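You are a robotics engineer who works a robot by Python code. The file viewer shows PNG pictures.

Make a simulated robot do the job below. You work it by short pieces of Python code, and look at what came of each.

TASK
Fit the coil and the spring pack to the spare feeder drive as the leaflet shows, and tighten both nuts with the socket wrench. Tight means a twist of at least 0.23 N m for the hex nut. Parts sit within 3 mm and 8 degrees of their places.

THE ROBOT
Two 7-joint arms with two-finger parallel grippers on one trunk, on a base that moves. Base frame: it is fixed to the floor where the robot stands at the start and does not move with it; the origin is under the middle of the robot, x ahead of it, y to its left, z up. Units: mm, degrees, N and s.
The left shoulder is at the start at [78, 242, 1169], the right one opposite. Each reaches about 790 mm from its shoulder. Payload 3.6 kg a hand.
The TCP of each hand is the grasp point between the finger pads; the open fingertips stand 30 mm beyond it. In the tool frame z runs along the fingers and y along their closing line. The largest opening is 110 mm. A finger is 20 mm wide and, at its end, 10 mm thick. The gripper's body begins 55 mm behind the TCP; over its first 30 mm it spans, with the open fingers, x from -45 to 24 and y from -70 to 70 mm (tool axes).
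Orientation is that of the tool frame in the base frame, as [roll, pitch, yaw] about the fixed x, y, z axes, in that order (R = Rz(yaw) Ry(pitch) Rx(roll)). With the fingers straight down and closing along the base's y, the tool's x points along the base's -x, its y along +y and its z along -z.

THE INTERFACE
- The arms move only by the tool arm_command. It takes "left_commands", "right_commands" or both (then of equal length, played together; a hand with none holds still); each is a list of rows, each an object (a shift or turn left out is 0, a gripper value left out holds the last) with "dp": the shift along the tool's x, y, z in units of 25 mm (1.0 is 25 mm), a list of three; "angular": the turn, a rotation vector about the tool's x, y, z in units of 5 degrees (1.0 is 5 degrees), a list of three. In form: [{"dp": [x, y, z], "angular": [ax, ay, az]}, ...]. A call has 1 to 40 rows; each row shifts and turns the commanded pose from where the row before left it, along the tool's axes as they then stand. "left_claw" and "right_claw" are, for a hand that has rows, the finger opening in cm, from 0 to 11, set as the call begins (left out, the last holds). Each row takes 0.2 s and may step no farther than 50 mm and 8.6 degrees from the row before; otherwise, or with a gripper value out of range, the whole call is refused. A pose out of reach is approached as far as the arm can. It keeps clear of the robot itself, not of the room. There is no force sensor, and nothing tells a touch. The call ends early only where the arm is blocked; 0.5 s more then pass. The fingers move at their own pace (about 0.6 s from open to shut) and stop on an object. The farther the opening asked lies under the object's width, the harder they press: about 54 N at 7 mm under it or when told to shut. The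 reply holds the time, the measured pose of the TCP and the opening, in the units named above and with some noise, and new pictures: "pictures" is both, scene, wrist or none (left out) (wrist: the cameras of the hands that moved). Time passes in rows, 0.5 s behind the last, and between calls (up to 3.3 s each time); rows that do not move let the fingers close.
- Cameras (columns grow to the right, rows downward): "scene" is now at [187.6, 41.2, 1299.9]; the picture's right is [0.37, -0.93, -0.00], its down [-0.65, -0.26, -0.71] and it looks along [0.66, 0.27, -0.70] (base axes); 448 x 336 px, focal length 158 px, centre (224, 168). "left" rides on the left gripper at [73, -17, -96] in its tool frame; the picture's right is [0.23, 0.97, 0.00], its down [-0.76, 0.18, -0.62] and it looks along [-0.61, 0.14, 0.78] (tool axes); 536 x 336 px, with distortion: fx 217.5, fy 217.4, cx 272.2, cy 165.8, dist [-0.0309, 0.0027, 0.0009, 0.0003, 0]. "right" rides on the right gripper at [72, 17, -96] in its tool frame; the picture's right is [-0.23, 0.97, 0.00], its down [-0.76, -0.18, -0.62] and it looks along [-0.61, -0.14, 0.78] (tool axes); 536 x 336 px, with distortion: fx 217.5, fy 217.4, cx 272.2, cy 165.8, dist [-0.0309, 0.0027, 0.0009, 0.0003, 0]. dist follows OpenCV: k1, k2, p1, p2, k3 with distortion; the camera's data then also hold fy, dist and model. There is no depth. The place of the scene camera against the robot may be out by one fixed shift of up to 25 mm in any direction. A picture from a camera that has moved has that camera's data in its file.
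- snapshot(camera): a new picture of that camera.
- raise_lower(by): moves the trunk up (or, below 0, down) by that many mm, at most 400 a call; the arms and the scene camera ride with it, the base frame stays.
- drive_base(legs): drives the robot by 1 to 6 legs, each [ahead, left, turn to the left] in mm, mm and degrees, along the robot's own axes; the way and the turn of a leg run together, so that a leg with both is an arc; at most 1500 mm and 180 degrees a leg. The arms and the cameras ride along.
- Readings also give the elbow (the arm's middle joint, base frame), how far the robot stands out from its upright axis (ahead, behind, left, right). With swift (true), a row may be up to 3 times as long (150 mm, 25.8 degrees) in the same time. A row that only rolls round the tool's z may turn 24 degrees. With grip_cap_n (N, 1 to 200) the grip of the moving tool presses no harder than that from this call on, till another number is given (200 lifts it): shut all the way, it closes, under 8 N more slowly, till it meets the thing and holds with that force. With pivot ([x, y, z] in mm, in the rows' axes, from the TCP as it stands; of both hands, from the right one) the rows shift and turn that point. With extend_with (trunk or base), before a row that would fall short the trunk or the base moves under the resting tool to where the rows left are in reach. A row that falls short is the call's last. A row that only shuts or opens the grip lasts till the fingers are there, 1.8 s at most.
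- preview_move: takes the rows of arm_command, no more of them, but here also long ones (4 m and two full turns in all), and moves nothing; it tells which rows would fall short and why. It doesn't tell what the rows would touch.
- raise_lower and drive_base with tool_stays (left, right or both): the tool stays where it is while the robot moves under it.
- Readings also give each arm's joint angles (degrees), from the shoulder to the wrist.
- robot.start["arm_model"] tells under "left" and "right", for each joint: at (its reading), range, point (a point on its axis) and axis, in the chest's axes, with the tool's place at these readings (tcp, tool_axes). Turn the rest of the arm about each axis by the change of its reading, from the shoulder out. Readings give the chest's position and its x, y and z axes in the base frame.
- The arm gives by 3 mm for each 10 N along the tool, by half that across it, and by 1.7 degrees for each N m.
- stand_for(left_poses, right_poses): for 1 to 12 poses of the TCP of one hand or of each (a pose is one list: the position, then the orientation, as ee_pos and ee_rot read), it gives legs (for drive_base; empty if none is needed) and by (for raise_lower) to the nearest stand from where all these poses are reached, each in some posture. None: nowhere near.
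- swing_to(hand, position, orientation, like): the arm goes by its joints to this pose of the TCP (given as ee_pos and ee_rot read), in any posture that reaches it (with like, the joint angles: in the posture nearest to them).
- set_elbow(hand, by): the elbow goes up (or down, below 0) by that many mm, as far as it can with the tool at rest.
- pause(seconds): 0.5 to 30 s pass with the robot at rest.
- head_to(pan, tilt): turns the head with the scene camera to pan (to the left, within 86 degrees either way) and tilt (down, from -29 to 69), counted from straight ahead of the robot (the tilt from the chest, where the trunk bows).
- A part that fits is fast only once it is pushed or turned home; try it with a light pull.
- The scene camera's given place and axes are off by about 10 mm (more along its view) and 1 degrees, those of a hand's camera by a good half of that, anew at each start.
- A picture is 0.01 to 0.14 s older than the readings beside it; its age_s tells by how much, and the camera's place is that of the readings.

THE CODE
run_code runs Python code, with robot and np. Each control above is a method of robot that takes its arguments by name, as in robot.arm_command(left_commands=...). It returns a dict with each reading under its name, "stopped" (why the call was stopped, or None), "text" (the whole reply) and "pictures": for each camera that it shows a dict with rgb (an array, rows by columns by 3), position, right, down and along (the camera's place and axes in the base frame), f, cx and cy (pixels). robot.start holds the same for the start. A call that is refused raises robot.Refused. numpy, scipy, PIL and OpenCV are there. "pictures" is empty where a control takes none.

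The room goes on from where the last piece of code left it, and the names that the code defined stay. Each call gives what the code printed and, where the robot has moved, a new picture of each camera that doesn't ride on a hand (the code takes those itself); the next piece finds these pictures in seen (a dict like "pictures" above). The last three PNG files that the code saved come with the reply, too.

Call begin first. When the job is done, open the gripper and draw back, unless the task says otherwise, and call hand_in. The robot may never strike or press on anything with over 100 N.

Request:
begin()

```text
The code runs in /workdir/runs/start0.
time_s: 0.0
left_ee_pos: [400.1, 282.8, 1166.2]
left_ee_rot: [180.0, 0.0, -179.9]
left_grip_width: 110.0
left_joint angles: [139.0, 59.8, -101.5, 114.2, 163.9, -128.9, 101.8]
left_elbow: [222.6, 495.3, 1281.3]
right_ee_pos: [403.2, -79.9, 1143.3]
right_ee_rot: [180.0, 0.0, 180.0]
right_grip_width: 110.0
right_joint angles: [131.3, 27.2, -96.1, 108.3, -95.4, 109.1, -135.6]
right_elbow: [326.2, -361.1, 1322.1]
trunk travel left (down, up): [-285.0, 478.0]
robot x, y, heading: [-3.4, 2.0, 0.1]
stands out: [463.0, 270.0, 566.0, 418.0]
chest position: [59.0, 0.8, 1171.3]
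chest axes: [[0.9868, 0.0, -0.1617], [0.0, 1.0, -0.0001], [0.1617, 0.0001, 0.9868]]
head pan, tilt: [21.9, 44.7]
at 0 s; pictures: scene
```

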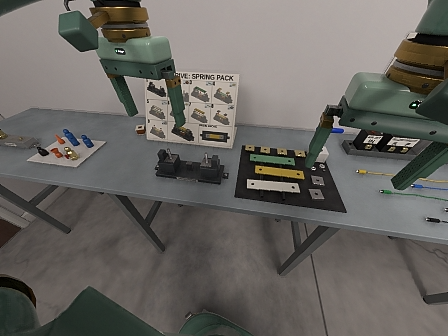

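```python
import numpy as np, cv2
from PIL import Image
print(robot.start.keys())
print(robot.start['text'])
print(robot.start['arm_model'])
def save(p,name,s=2):
    im=Image.fromarray(p['rgb']); im=im.resize((im.width*s,im.height*s),Image.LANCZOS); im.save(name)
for c in ['scene','left','right']:
    r=robot.snapshot(camera=c)
    p=r['pictures'][c]
    print({k:v for k,v in p.items() if k!='rgb'})
    save(p,c+'.png',3 if c=='scene' else 2)
```

```text
dict_keys(['stopped', 'text', 'time_s', 'left_ee_pos', 'left_ee_rot', 'left_grip_width', 'left_joint angles', 'left_elbow', 'right_ee_pos', 'right_ee_rot', 'right_grip_width', 'right_joint angles', 'right_elbow', 'trunk travel left (down, up)', 'robot x, y, heading', 'stands out', 'chest position', 'chest axes', 'head pan, tilt', 'pictures', 'arm_model'])
time_s: 0.0
left_ee_pos: [400.1, 282.8, 1166.2]
left_ee_rot: [180.0, 0.0, -179.9]
left_grip_width: 110.0
left_joint angles: [139.0, 59.8, -101.5, 114.2, 163.9, -128.9, 101.8]
left_elbow: [222.6, 495.3, 1281.3]
right_ee_pos: [403.2, -79.9, 1143.3]
right_ee_rot: [180.0, 0.0, 180.0]
right_grip_width: 110.0
right_joint angles: [131.3, 27.2, -96.1, 108.3, -95.4, 109.1, -135.6]
right_elbow: [326.2, -361.1, 1322.1]
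trunk travel left (down, up): [-285.0, 478.0]
robot x, y, heading: [-3.4, 2.0, 0.1]
stands out: [463.0, 270.0, 566.0, 418.0]
chest position: [59.0, 0.8, 1171.3]
chest axes: [[0.9868, 0.0, -0.1617], [0.0, 1.0, -0.0001], [0.1617, 0.0001, 0.9868]]
head pan, tilt: [21.9, 44.7]
{'left': {'at': [138.98, 59.81, -101.53, 114.16, 163.86, -128.91, 101.84], 'range': [[-66.0, 170.0], [-23.0, 147.0], [-147.0, 147.0], [2.0, 144.0], [-164.0, 164.0], [-164.0, 164.0], [-172.0, 172.0]], 'point': [[19.4, 173.6, 0.2], [19.4, 241.6, 0.2], [50.2, 322.5, 35.7], [142.9, 496.9, 133.5], [207.0, 440.0, 178.0], [306.8, 282.7, 238.4], [315.8, 282.6, 184.1]], 'axis': [[0.0, -1.0, -0.0001], [-0.7548, -0.0001, 0.656], [-0.3298, -0.8644, -0.3796], [0.6262, 0.1006, -0.7732], [-0.5096, 0.8033, -0.3081], [-0.9178, 0.1768, 0.3556], [-0.1626, 0.0005, 0.9867]], 'slides': [False, False, False, False, False, False, False], 'tcp': [337.7, 282.6, 50.9], 'tool_axes': [[-0.9867, -0.0013, -0.1626], [-0.0012, 1.0, -0.0007], [0.1626, -0.0005, -0.9867]]}, 'right': {'at': [131.28, 27.24, -96.06, 108.35, -95.43, 109.14, -135.63], 'range': [[-66.0, 170.0], [-23.0, 147.0], [-147.0, 147.0], [2.0, 144.0], [-164.0, 164.0], [-164.0, 164.0], [-172.0, 172.0]], 'point': [[19.4, -173.8, 0.2], [19.4, -241.8, 0.2], [81.9, -284.7, 55.1], [239.7, -358.9, 189.7], [278.6, -272.8, 210.3], [314.0, -80.3, 215.3], [322.8, -80.3, 161.0]], 'axis': [[0.0, -1.0, -0.0001], [0.6601, 0.0001, -0.7512], [0.6679, -0.4578, 0.5868], [-0.6201, 0.0937, 0.7789], [0.1804, 0.9833, 0.0254], [-0.5171, 0.6188, -0.5913], [0.1614, 0.0002, -0.9869]], 'slides': [False, False, False, False, False, False, False], 'tcp': [344.6, -80.2, 27.8], 'tool_axes': [[-0.9869, -0.0003, -0.1614], [-0.0004, 1.0, 0.0001], [0.1614, 0.0002, -0.9869]]}}
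{'position': array([ 187.6,   41.2, 1299.9]), 'right': array([ 3.737e-01, -9.276e-01, -1.000e-04]), 'down': array([-0.6533, -0.2631, -0.7099]), 'along': array([ 0.6585,  0.2654, -0.7043]), 'f': 157.8, 'cx': 224.0, 'cy': 168.0, 'age_s': 0.112}
{'position': array([ 328.4,  265. , 1262.5]), 'right': array([-2.282e-01,  9.736e-01,  5.000e-04]), 'down': array([0.7611, 0.178 , 0.6238]), 'along': array([ 0.6073,  0.1427, -0.7816]), 'f': 217.5, 'cx': 272.2, 'cy': 165.8, 'fy': 217.4, 'dist': array([-0.0309,  0.0027,  0.0009,  0.0003,  0.    ]), 'model': 'radial', 'age_s': 0.102}
{'position': array([ 330.2,  -63.5, 1238.8]), 'right': array([ 0.226 ,  0.9741, -0.001 ]), 'down': array([ 0.7628, -0.1763,  0.6222]), 'along': array([ 0.6059, -0.1414, -0.7829]), 'f': 217.5, 'cx': 272.2, 'cy': 165.8, 'fy': 217.4, 'dist': array([-0.0309,  0.0027,  0.0009,  0.0003,  0.    ]), 'model': 'radial', 'age_s': 0.107}
at 0 s; pictures: scene.png, left.png, right.png
```

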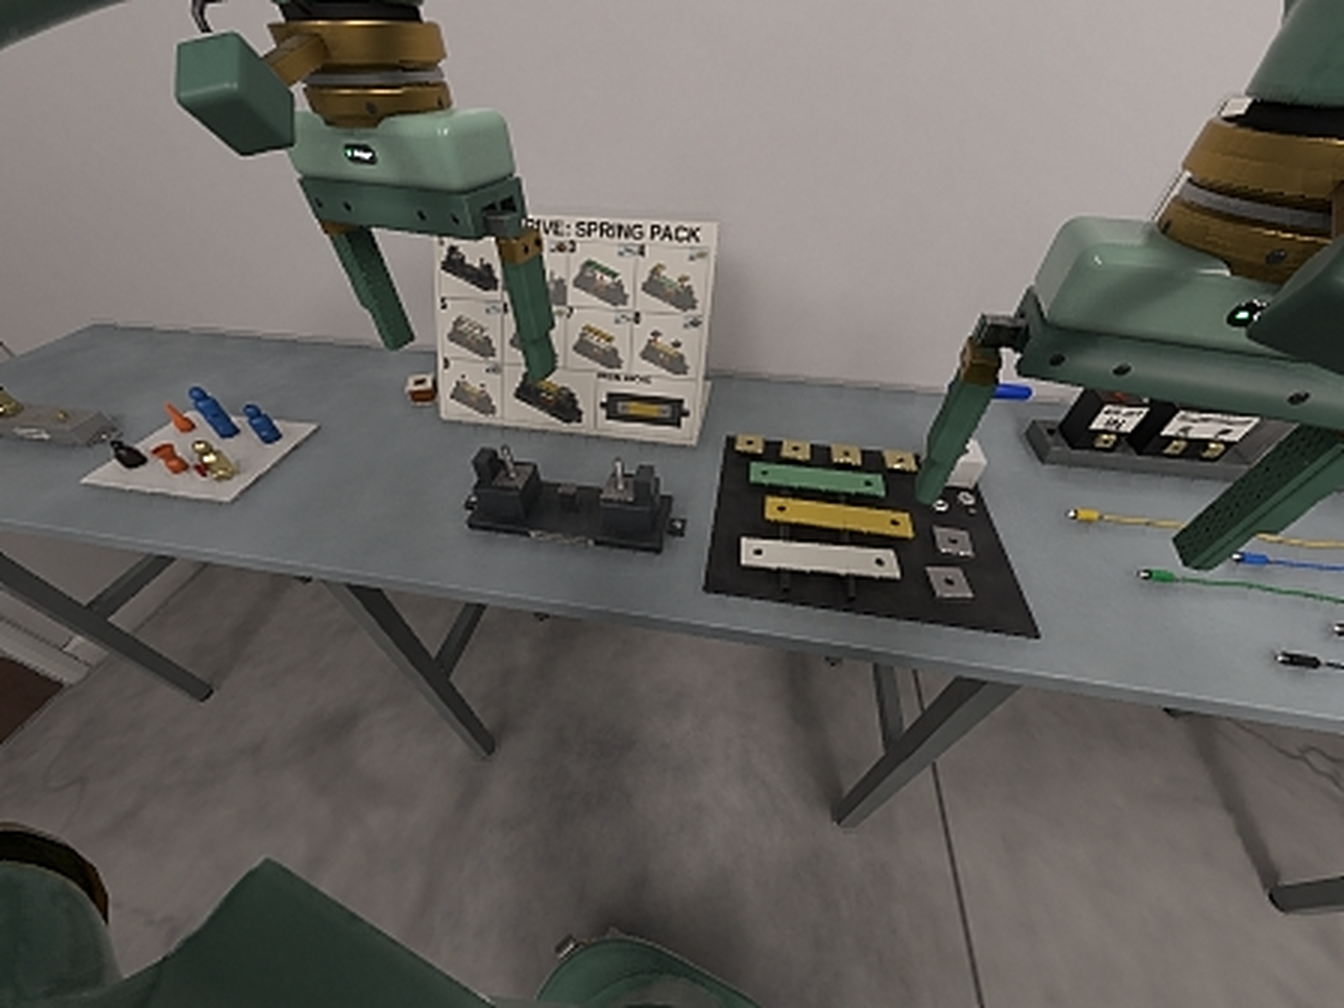

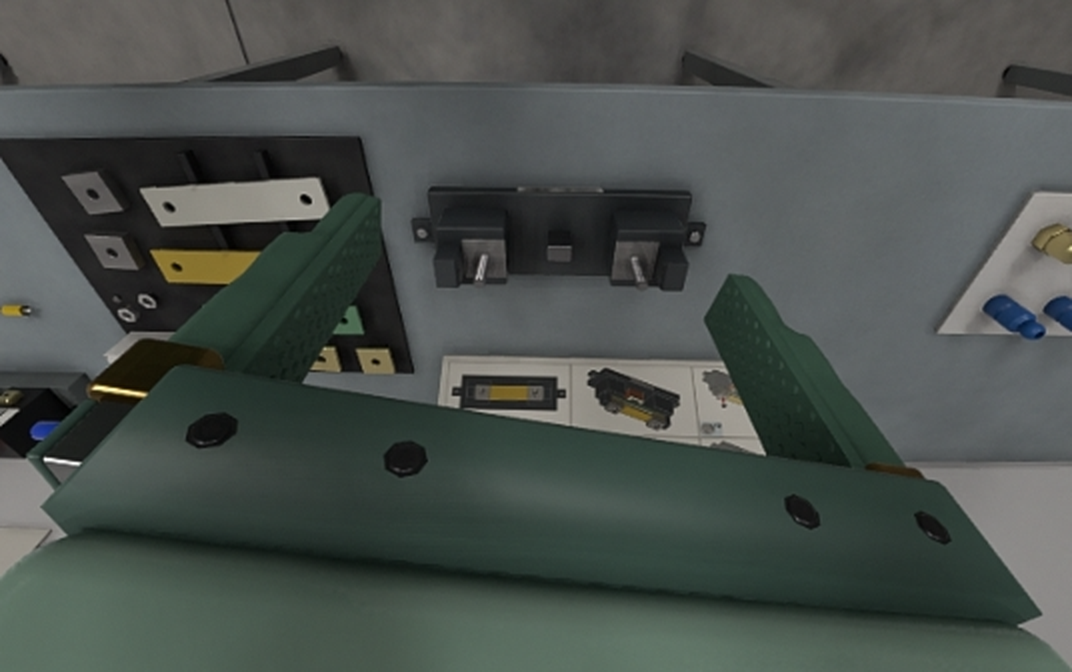

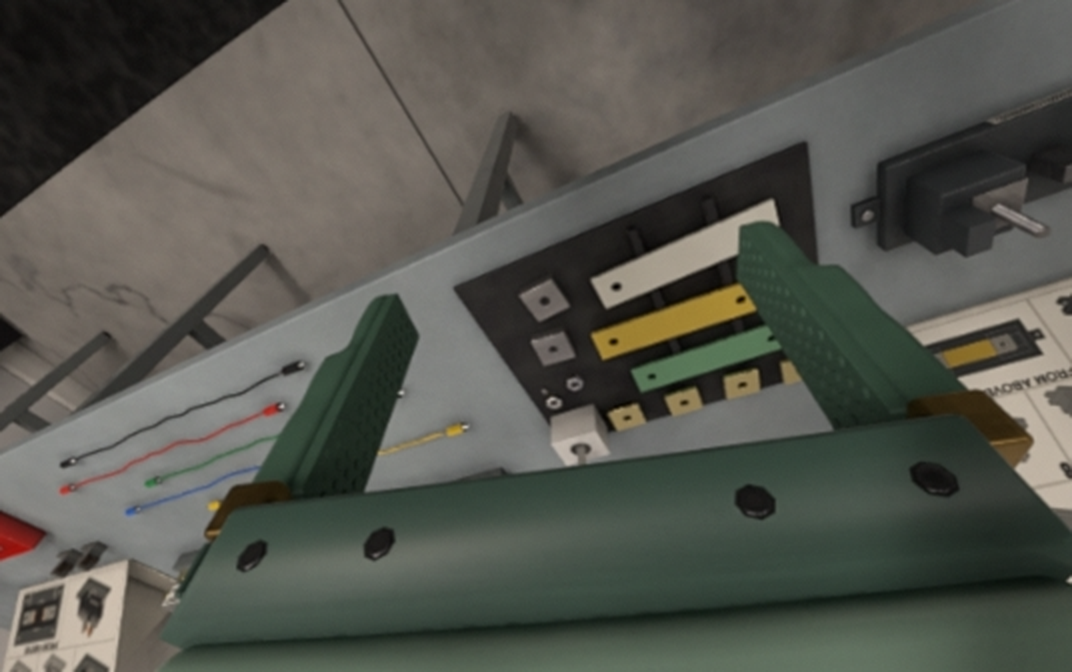

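```python
from scipy.spatial.transform import Rotation as Rot
from scipy.optimize import least_squares
import time, json
P0={c:robot.snapshot(camera=c)['pictures'][c] for c in ['scene','left','right']}
def ray(p,u,v):
    if 'dist' in p:
        K=np.array([[p['f'],0,p['cx']],[0,p['fy'],p['cy']],[0,0,1]])
        x,y=cv2.undistortPoints(np.array([[[u,v]]],float),K,np.array(p['dist'],float))[0,0]
    else:
        x=(u-p['cx'])/p['f']; y=(v-p['cy'])/p['f']
    d=np.array(p['right'])*x+np.array(p['down'])*y+np.array(p['along'])
    return np.array(p['position'],float), d/np.linalg.norm(d)
def proj(p,X):
    X=np.atleast_2d(np.array(X,float))-p['position']
    x=X@p['right']/(X@p['along']); y=X@p['down']/(X@p['along'])
    if 'dist' in p:
        k1,k2,p1,p2,k3=p['dist']; r2=x*x+y*y; s=1+k1*r2+k2*r2*r2
        x,y=x*s+2*p1*x*y+p2*(r2+2*x*x), y*s+p1*(r2+2*y*y)+2*p2*x*y
    return np.stack([x*p['f']+p['cx'],y*p.get('fy',p['f'])+p['cy']],1)
def onz(p,u,v,z):
    o,d=ray(p,u,v); return o+d*(z-o[2])/d[2]
def tri(obs):
    A=np.zeros((3,3));b=np.zeros(3);R=[]
    for p,u,v in obs:
        o,d=ray(p,u,v);M=np.eye(3)-np.outer(d,d);A+=M;b+=M@o;R.append((o,M))
    X=np.linalg.solve(A,b)
    return X,[round(float(np.linalg.norm(M@(X-o))),1) for o,M in R]
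np.set_printoptions(precision=2,suppress=True,linewidth=150)
L,R_,S=P0['left'],P0['right'],P0['scene']
print('mat corner near-left',tri([(L,360/2,137/2),(R_,806/2,143/2),(S,705/3,590/3)]))
print('mat corner near-right',tri([(R_,454/2,288/2),(S,1040/3,637/3)]))
print('plate hole',tri([(L,93/2,193/2),(R_,544/2,301/2),(S,950/3,581/3)]))
print('stud tip R',tri([(L,481/2,279/2),(R_,1043/2,232/2),(S,617/3,460/3)]))
print('stud tip L',tri([(L,643/2,285/2),(S,505/3,447/3)]))
print('leaf corner',tri([(L,443/2,356/2),(S,698/3,445/3)]))
```

```text
mat corner near-left (array([473.3 , 125.18, 863.81]), [10.9, 1.1, 9.9])
mat corner near-right (array([ 521.77, -191.62,  904.38]), [1.3, 1.3])
plate hole (array([ 571.34, -119.26,  878.6 ]), [9.5, 1.0, 9.7])
stud tip R (array([534.18, 253.07, 960.68]), [11.6, 2.1, 9.6])
stud tip L (array([502.57, 380.13, 967.35]), [10.2, 10.2])
leaf corner (array([722.4 , 220.38, 856.25]), [8.9, 8.9])
at 0 s; pictures: none, as the robot has not moved
```

```python
print('mat corner near-left',tri([(L,360/2,137/2),(R_,806/2,143/2)]))
print('plate hole',tri([(L,93/2,193/2),(R_,544/2,301/2)]))
print('plate2 hole',tri([(L,112/2,253/2),(R_,553/2,349/2)]))
print('stud tip R',tri([(L,481/2,279/2),(R_,1043/2,232/2)]))
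print('ear screw R',tri([(L,422/2,233/2),(R_,867/2,215/2)]))
print('white hole R',tri([(L,168/2,207/2),(R_,616/2,286/2)]))
print('yellow hole R',tri([(L,177/2,267/2),(R_,613/2,342/2)]))
print('nut',tri([(L,147/2,301/2),(R_,574/2,383/2)]))
print('nut2',tri([(L,126/2,315/2),(R_,554/2,402/2)]))
ST=dict(robot.start)
def upd(r):
    for k,v in r.items():
        if k!='pictures': ST[k]=v
    if r.get('stopped'): print('STOPPED:',r['stopped'])
    return r
def RM(rpy): return Rot.from_euler('xyz',rpy,degrees=True).as_matrix()
def RPY(R): return Rot.from_matrix(R).as_euler('xyz',degrees=True)
def pose(h): return np.array(ST[h+'_ee_pos'],float),RM(ST[h+'_ee_rot'])
def rows_to(p0,R0,p1,R1,step=30,astep=7,nmin=1):
    rv=Rot.from_matrix(R0.T@R1).as_rotvec(); ang=np.degrees(np.linalg.norm(rv))
    n=int(max(nmin,np.ceil(np.linalg.norm(p1-p0)/step),np.ceil(ang/astep)))
    rows=[];Rk=R0.copy()
    for i in range(n):
        rows.append({'dp':(Rk.T@(p1-p0)/n/25).tolist(),'angular':(np.degrees(rv)/n/5).tolist()})
        Rk=Rk@Rot.from_rotvec(rv/n).as_matrix()
    return rows
def show(h):
    print(h,'pos',ST[h+'_ee_pos'],'rot',ST[h+'_ee_rot'],'grip',ST[h+'_grip_width'],'J',ST[h+'_joint angles'],'t',ST['time_s'])
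def snap(c,name=None,s=2):
    r=robot.snapshot(camera=c); upd(r); p=r['pictures'][c]
    if name: save(p,name,s)
    return p
r=robot.snapshot(camera='left'); print(r.keys()); print(r['text'])
```

```text
mat corner near-left (array([471.47, 128.23, 856.33]), [5.5, 5.5])
plate hole (array([ 571.81, -120.9 ,  869.49]), [4.2, 4.2])
plate2 hole (array([ 637.47, -125.74,  870.2 ]), [3.3, 3.3])
stud tip R (array([533.18, 256.89, 954.39]), [6.5, 6.5])
ear screw R (array([549.38, 189.3 , 861.95]), [4.4, 4.4])
white hole R (array([567.09, -47.27, 875.47]), [3.5, 3.5])
yellow hole R (array([638.6 , -59.41, 873.61]), [4.0, 4.0])
nut (array([ 700.27, -113.49,  865.29]), [3.2, 3.2])
nut2 (array([ 726.24, -143.76,  866.77]), [3.1, 3.1])
dict_keys(['stopped', 'text', 'taken', 'pictures'])
taken
at 0 s; pictures: none, as the robot has not moved
```

```python
for n,(u,v) in dict(bl=(442,418),br=(697,444),coil=(421,398),mat=(705,590)).items():
    print(n,onz(S,u/3,v/3,860))
print('L leaf br',onz(L,443/2,356/2,860),onz(L,720/2,362/2,860))
print('L table edge',onz(L,100/2,87/2,860),onz(L,1000/2,97/2,860))
print('L wall',onz(L,1000/2,463/2,860))
# top corners: along ray
for n,(u,v) in dict(tr=(719,221),tl=(432,212)).items():
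    o,d=ray(S,u/3,v/3)
    for x in [720,760,800,840]:
        print(n,o+d*(x-o[0])/d[0])
print(robot.stand_for.__doc__)
```

```text
bl [643.05 625.3  860.  ]
br [732.55 220.04 860.  ]
coil [676.99 699.59 860.  ]
mat [486.33 121.94 860.  ]
L leaf br [707.54 224.74 860.  ] [638.38 565.12 860.  ]
L table edge [469.5  -85.36 860.  ] [303.17 657.6  860.  ]
L wall [ 738.09 1124.63  860.  ]
tr [ 720.    203.25 1162.69]
tr [ 760.    215.42 1152.38]
tr [ 800.    227.59 1142.07]
tr [ 840.    239.77 1131.76]
tl [ 720.    589.44 1137.27]
tl [ 760.    630.63 1125.05]
tl [ 800.    671.82 1112.83]
tl [ 840.    713.01 1100.61]
None
at 0 s; pictures: none, as the robot has not moved
```

```python
def Rz(a): return Rot.from_euler('z',a,degrees=True).as_matrix()
def Ry(a): return Rot.from_euler('y',a,degrees=True).as_matrix()
def Rx(a): return Rot.from_euler('x',a,degrees=True).as_matrix()
RD=np.diag([-1.,1,-1])
def Rt(yaw,fwd=0,side=0): return Rz(yaw)@Ry(-fwd)@Rx(side)@RD
LOG=[]
def goto(h,p,R=None,claw=None,step=30,astep=7,nmin=1,prev=False,quiet=False,**kw):
    p0,R0=pose(h)
    if R is None: R=R0
    rows=rows_to(p0,R0,np.array(p,float),R,step,astep,nmin)
    if prev:
        r=robot.preview_move(**{h+'_commands':rows}); print(r['text']); return r
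    a={}
    if claw is not None: a[h+'_claw']=claw/10
    a.update(kw)
    for i in range(0,len(rows),40):
        r=upd(robot.arm_command(**{h+'_commands':rows[i:i+40]},**a))
        if r.get('stopped'): break
    p1,R1=pose(h)
    if not quiet:
        print(h,'at',p1,'err',p1-p,'angerr',np.degrees(Rot.from_matrix(R1@R.T).as_rotvec()),'grip',ST[h+'_grip_width'],'J',ST[h+'_joint angles'])
    return r
goto('left',[560,390,1100],Rt(12.6,55),prev=True)
```

```text
every row is in reach
at 0 s; pictures: scene
```

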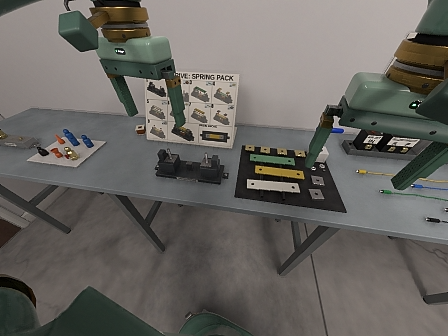

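```python
goto('left',[560,390,1100],Rt(12.6,50))
ALL=[]
def look(c,name=None,s=2,flip=True):
    p=dict(robot.snapshot(camera=c)['pictures'][c]); 
    if c!='scene':
        p['tp'],p['tR']=pose(c)
    p['cam']=c; ALL.append(p); p['id']=len(ALL)-1
    if name:
        im=Image.fromarray(p['rgb']); im=im.resize((im.width*s,im.height*s),Image.LANCZOS)
        if flip and c!='scene': im=im.rotate(180)
        im.save(name)
    print('pic',p['id'],c,'cam at',p['position'])
    return p
p=look('left','a.png',3)
```

```text
left at [ 557.7  390.3 1101.6] err [-2.3  0.3  1.6] angerr [-0.13  0.28 -0.38] grip 110.0 J [109.1, 74.5, -90.6, 117.2, 77.7, -81.8, 84.4]
pic 0 left cam at [ 443.3  349.  1108.4]
at 2 s; pictures: scene, a.png
```

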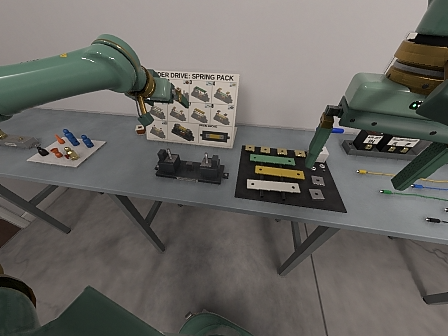

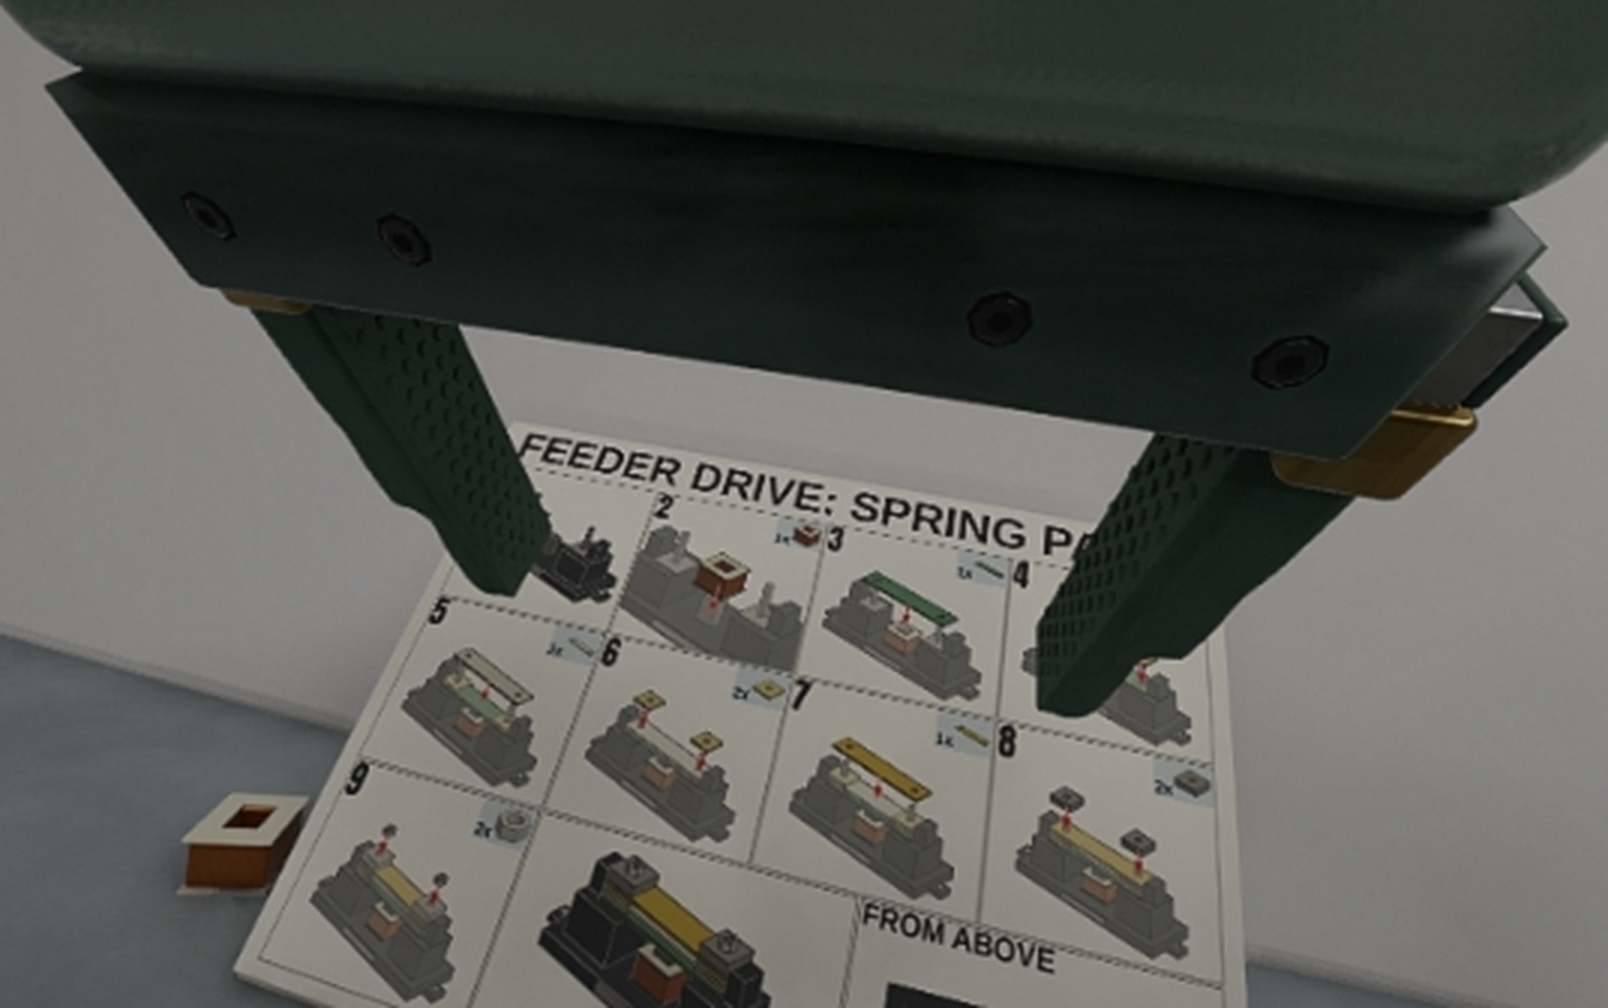

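```python
def uvf(u,v,s=3): return (536-u/s-0.5,336-v/s-0.5)
p=ALL[0]
print('bl',onz(p,*uvf(235,972),860),'coil',onz(p,*uvf(225,892),860))
goto('left',[610,330,1050],Rt(12.6,45))
p1=look('left','a.png',3)
```

```text
bl [616.16 625.05 860.  ] coil [641.17 679.28 860.  ]
left at [ 613.4  329.6 1049. ] err [ 3.4 -0.4 -1. ] angerr [-0.   -0.31  0.13] grip 110.0 J [104.3, 58.5, -94.3, 106.0, 74.5, -81.4, 91.8]
pic 1 left cam at [ 500.3  287.4 1066.4]
at 4 s; pictures: scene, a.png
```

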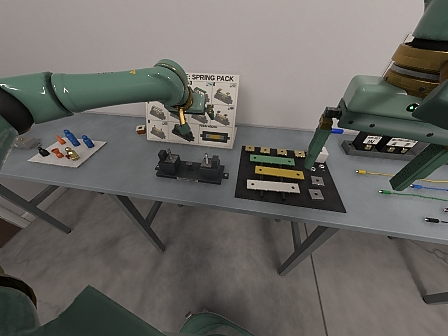

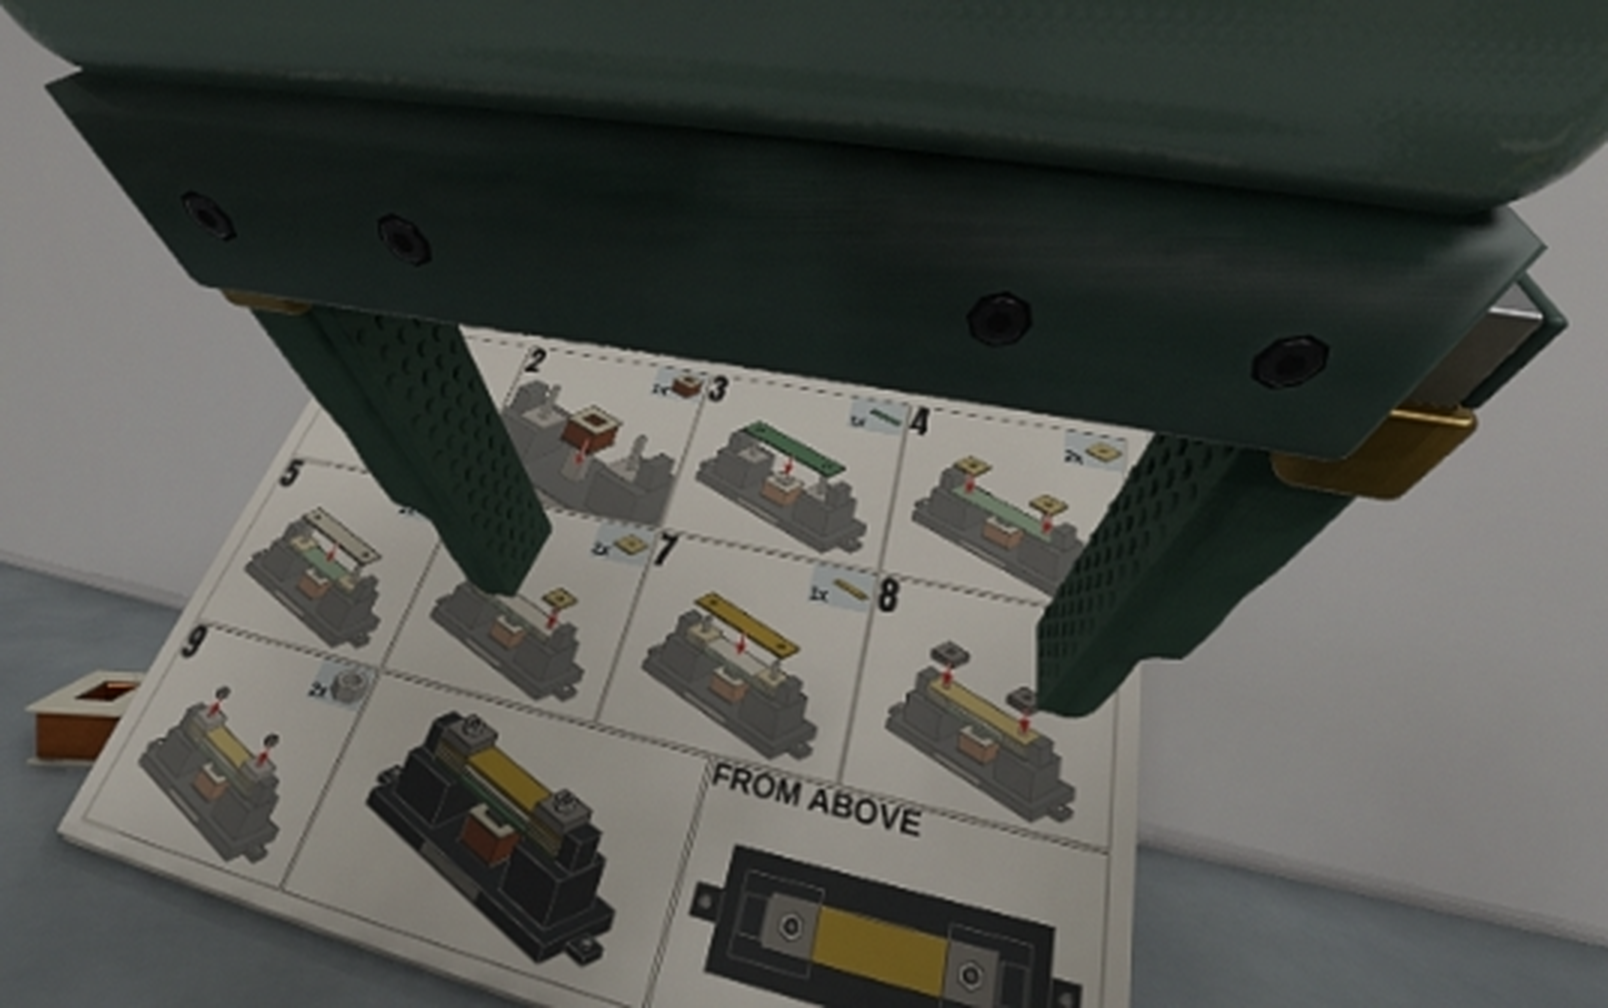

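```python
for i in range(4):
    r=upd(robot.arm_command(left_commands=[{'dp':[0,0,0]}])); show('left')
for i in range(3):
    r=upd(robot.pause(seconds=0.5)); show('left')
print(r['text'])
p0,p1=ALL[0],ALL[1]
for n,a,b in [('bl',(235,972),(59,831)),('7',(800,693),(668,549)),('8',(1007,742),(888,595)),('3',(836,539),(717,390)),('5',(438,611),(290,473)),('F',(866,905),(716,767))]:
    print(n,tri([(p0,*uvf(*a)),(p1,*uvf(*b))]))
```

```text
left pos [613.6, 329.6, 1049.1] rot [180.0, 45.3, -167.3] grip 110.0 J [104.3, 58.6, -94.3, 106.1, 74.5, -81.4, 91.7] t 3.9
left pos [613.7, 329.7, 1049.0] rot [179.9, 45.2, -167.2] grip 110.0 J [104.3, 58.6, -94.3, 106.1, 74.5, -81.4, 91.7] t 4.6
left pos [613.6, 329.7, 1049.0] rot [179.9, 45.2, -167.2] grip 110.0 J [104.3, 58.6, -94.3, 106.1, 74.5, -81.4, 91.7] t 4.9
left pos [613.6, 329.7, 1049.0] rot [179.9, 45.2, -167.2] grip 110.0 J [104.3, 58.6, -94.3, 106.1, 74.5, -81.4, 91.7] t 5.2
left pos [613.6, 329.7, 1049.0] rot [179.9, 45.2, -167.2] grip 110.0 J [104.3, 58.6, -94.3, 106.1, 74.5, -81.4, 91.7] t 5.7
left pos [613.6, 329.7, 1049.0] rot [179.9, 45.2, -167.2] grip 110.0 J [104.3, 58.6, -94.3, 106.1, 74.5, -81.4, 91.7] t 6.2
left pos [613.6, 329.7, 1049.0] rot [179.9, 45.2, -167.2] grip 110.0 J [104.3, 58.6, -94.3, 106.1, 74.5, -81.4, 91.7] t 6.7
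time_s: 6.7
left_ee_pos: [613.6, 329.7, 1049.0]
left_ee_rot: [179.9, 45.2, -167.2]
left_grip_width: 110.0
left_joint angles: [104.3, 58.6, -94.3, 106.1, 74.5, -81.4, 91.7]
left_elbow: [264.2, 491.9, 1181.7]
right_ee_pos: [403.6, -80.0, 1143.4]
right_ee_rot: [180.0, -0.1, 180.0]
right_grip_width: 110.0
right_joint angles: [130.9, 27.2, -96.3, 108.4, -95.6, 108.9, -135.6]
right_elbow: [324.3, -358.1, 1324.1]
trunk travel left (down, up): [-285.0, 478.0]
robot x, y, heading: [-3.4, 2.0, 0.1]
stands out: [654.0, 270.0, 560.0, 419.0]
chest position: [57.4, -1.0, 1174.4]
chest axes: [[0.9872, 0.0, -0.1594], [0.0, 1.0, -0.0001], [0.1594, 0.0001, 0.9872]]
head pan, tilt: [21.9, 44.7]
bl (array([619.87, 630.49, 855.52]), [0.5, 0.5])
7 (array([ 756.33,  442.23, 1003.38]), [0.3, 0.3])
8 (array([ 770.35,  341.03, 1004.17]), [0.1, 0.1])
3 (array([ 792.94,  448.91, 1080.44]), [0.3, 0.3])
5 (array([ 708.14,  638.77, 1004.57]), [0.2, 0.2])
F (array([719.75, 384.87, 932.82]), [0.4, 0.4])
at 7 s; pictures: scene
```

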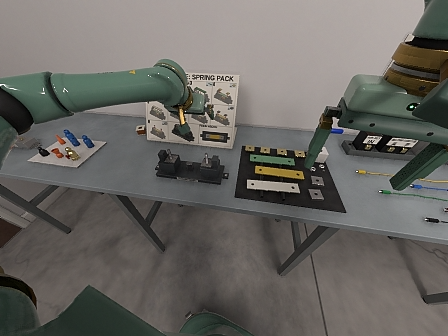

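```python
TA=12.6
U=np.array([np.cos(np.radians(TA)),np.sin(np.radians(TA)),0]);W=np.array([-U[1],U[0],0]);Z=np.array([0,0,1.])
def T(u,w,z): return U*u+W*w+Z*z
def toT(p): p=np.array(p); return np.array([p@U,p@W,p[...,2]]).T
def leafdist(p):
    t=toT(p); return ((742+(t[2]-856)*0.58)-t[0])*np.cos(np.radians(30))
def clear_leaf(p,R):
    pts=[[x,y,z] for x in(-10,10) for y in(-65,65) for z in(30,)]+[[x,y,-55] for x in(-45,24) for y in(-75,75)]
    return min(leafdist(p+R@np.array(q)) for q in pts)
print(toT([756.33,442.23,1003.38]),toT([708.14,638.77,1004.57]),toT([619.87,630.49,855.52]))
p=T(775,395,1105);R=Rt(TA,35);print(clear_leaf(p,R))
goto('left',p,R,prev=True)
p=T(735,340,1010);R=Rt(TA,30);print(clear_leaf(p,R))
goto('left',p,R,prev=True)
```

```text
[ 834.58  266.59 1003.38] [ 830.43  468.91 1004.57] [742.48 480.09 855.52]
65.03390422956741
every row is in reach
52.38665950672533
every row is in reach
at 7 s; pictures: scene
```

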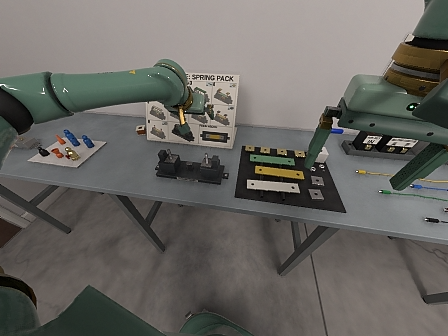

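```python
def crop(p,name,box=None,s=4,flip=True,gain=1.0):
    a=p['rgb']
    if box is not None: u0,v0,u1,v1=box; a=a[v0:v1,u0:u1]
    a=np.clip(a.astype(float)*gain,0,255).astype(np.uint8)
    a=cv2.resize(a,None,fx=s,fy=s,interpolation=cv2.INTER_CUBIC)
    if flip: a=a[::-1,::-1]
    Image.fromarray(np.ascontiguousarray(a)).save(name)
goto('left',T(790,395,1100),Rt(TA,45))
p=look('left'); crop(p,'a.png',(100,0,440,230),4,gain=1.4)
goto('left',T(735,340,1010),Rt(TA,30))
p=look('left'); crop(p,'b.png',(100,0,440,230),4,gain=1.4)
```

```text
left at [ 682.7  558.8 1100.7] err [-2.11  0.98  0.7 ] angerr [-0.14 -0.03 -0.04] grip 110.0 J [104.7, 57.8, -85.4, 55.7, 95.9, -64.5, 30.0]
pic 2 left cam at [ 570.3  517.4 1116.9]
left at [ 643.3  494.6 1008.9] err [ 0.17  2.45 -1.1 ] angerr [ 0.38 -0.12  0.4 ] grip 110.0 J [102.2, 59.5, -93.7, 70.1, 98.8, -73.0, 47.0]
pic 3 left cam at [ 539.1  451.9 1054.9]
at 10 s; pictures: scene, a.png, b.png
```

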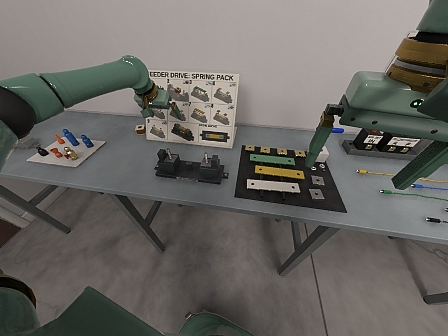

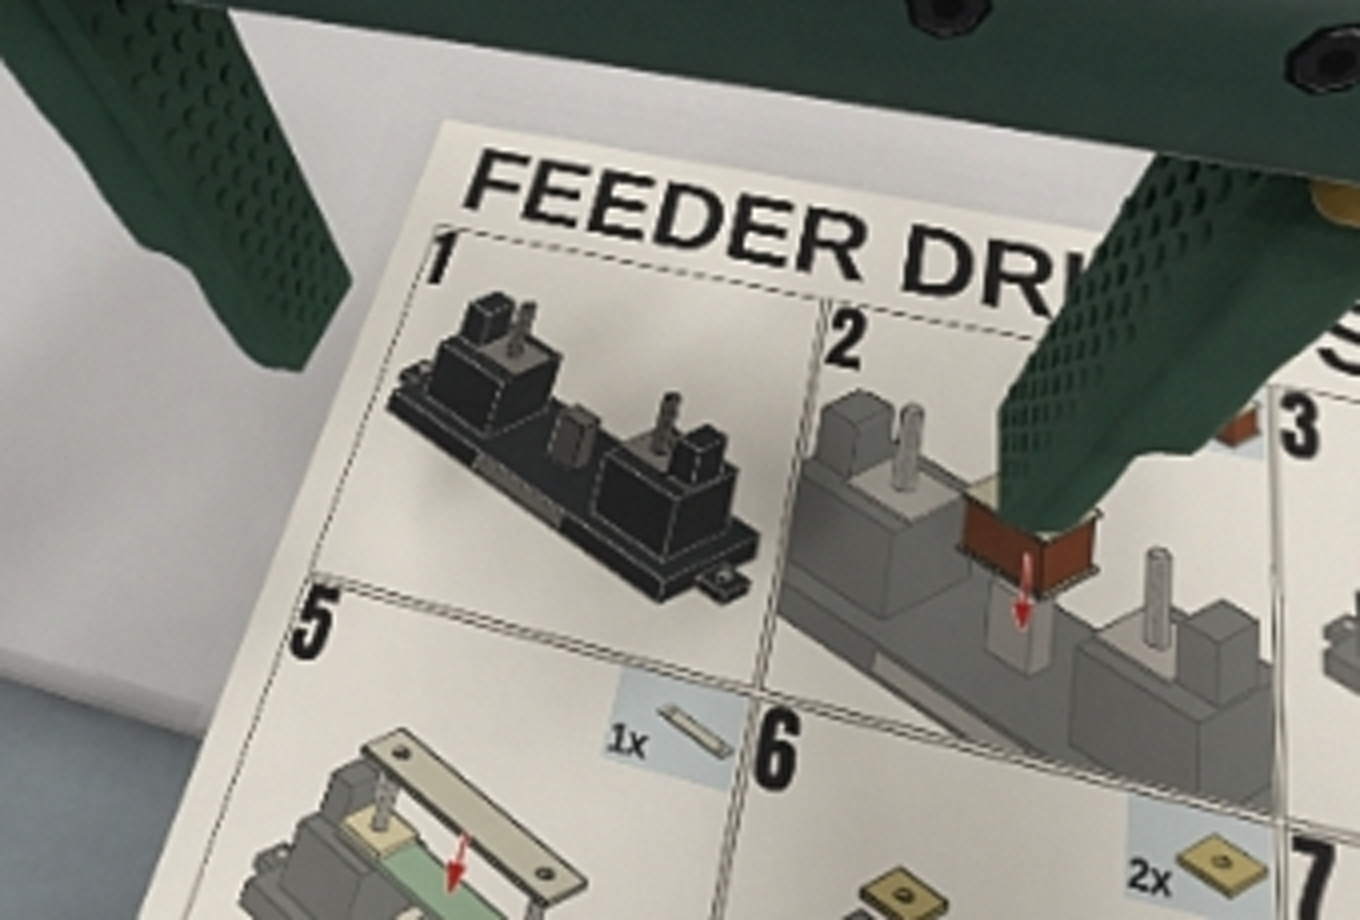

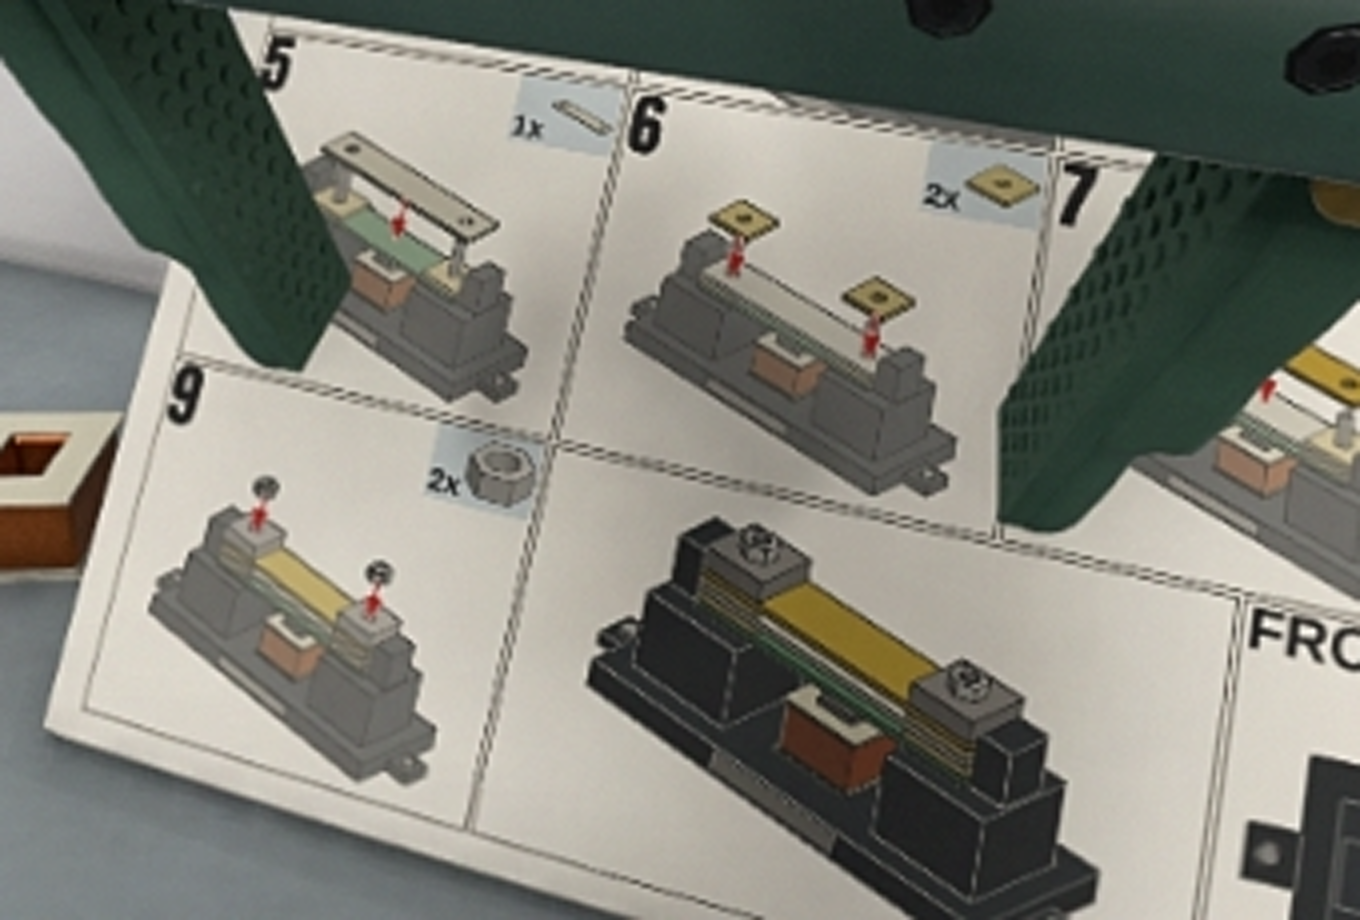

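```python
goto('left',T(795,310,1095),Rt(TA,45))
p=look('left'); crop(p,'a.png',(100,0,440,230),4,gain=1.4)
goto('left',T(770,160,1060),Rt(TA,40))
p=look('left'); crop(p,'b.png',(100,0,440,230),4,gain=1.4)
goto('left',T(725,180,1000),Rt(TA,15))
p=look('left'); crop(p,'c.png',(100,0,440,230),4,gain=1.4)
```

```text
left at [ 709.   474.5 1096. ] err [ 0.77 -1.46  1.  ] angerr [-0.23  0.05 -0.41] grip 110.0 J [105.7, 51.9, -88.6, 62.5, 89.6, -66.2, 45.6]
pic 4 left cam at [ 596.6  431.7 1112.2]
left at [ 717.5  323.  1060.5] err [ 0.95 -1.12  0.5 ] angerr [-0.17  0.06 -0.03] grip 110.0 J [105.5, 39.6, -93.4, 70.5, 86.0, -75.4, 71.0]
pic 5 left cam at [ 607.9  280.8 1086. ]
left at [667.8 332.4 999.2] err [-0.47 -1.42 -0.8 ] angerr [ 0.09  0.02 -0.07] grip 110.0 J [102.7, 37.3, -94.2, 60.6, 112.1, -92.5, 64.3]
pic 6 left cam at [ 579.4  294.7 1073.2]
at 15 s; pictures: scene, a.png, b.png, c.png
```

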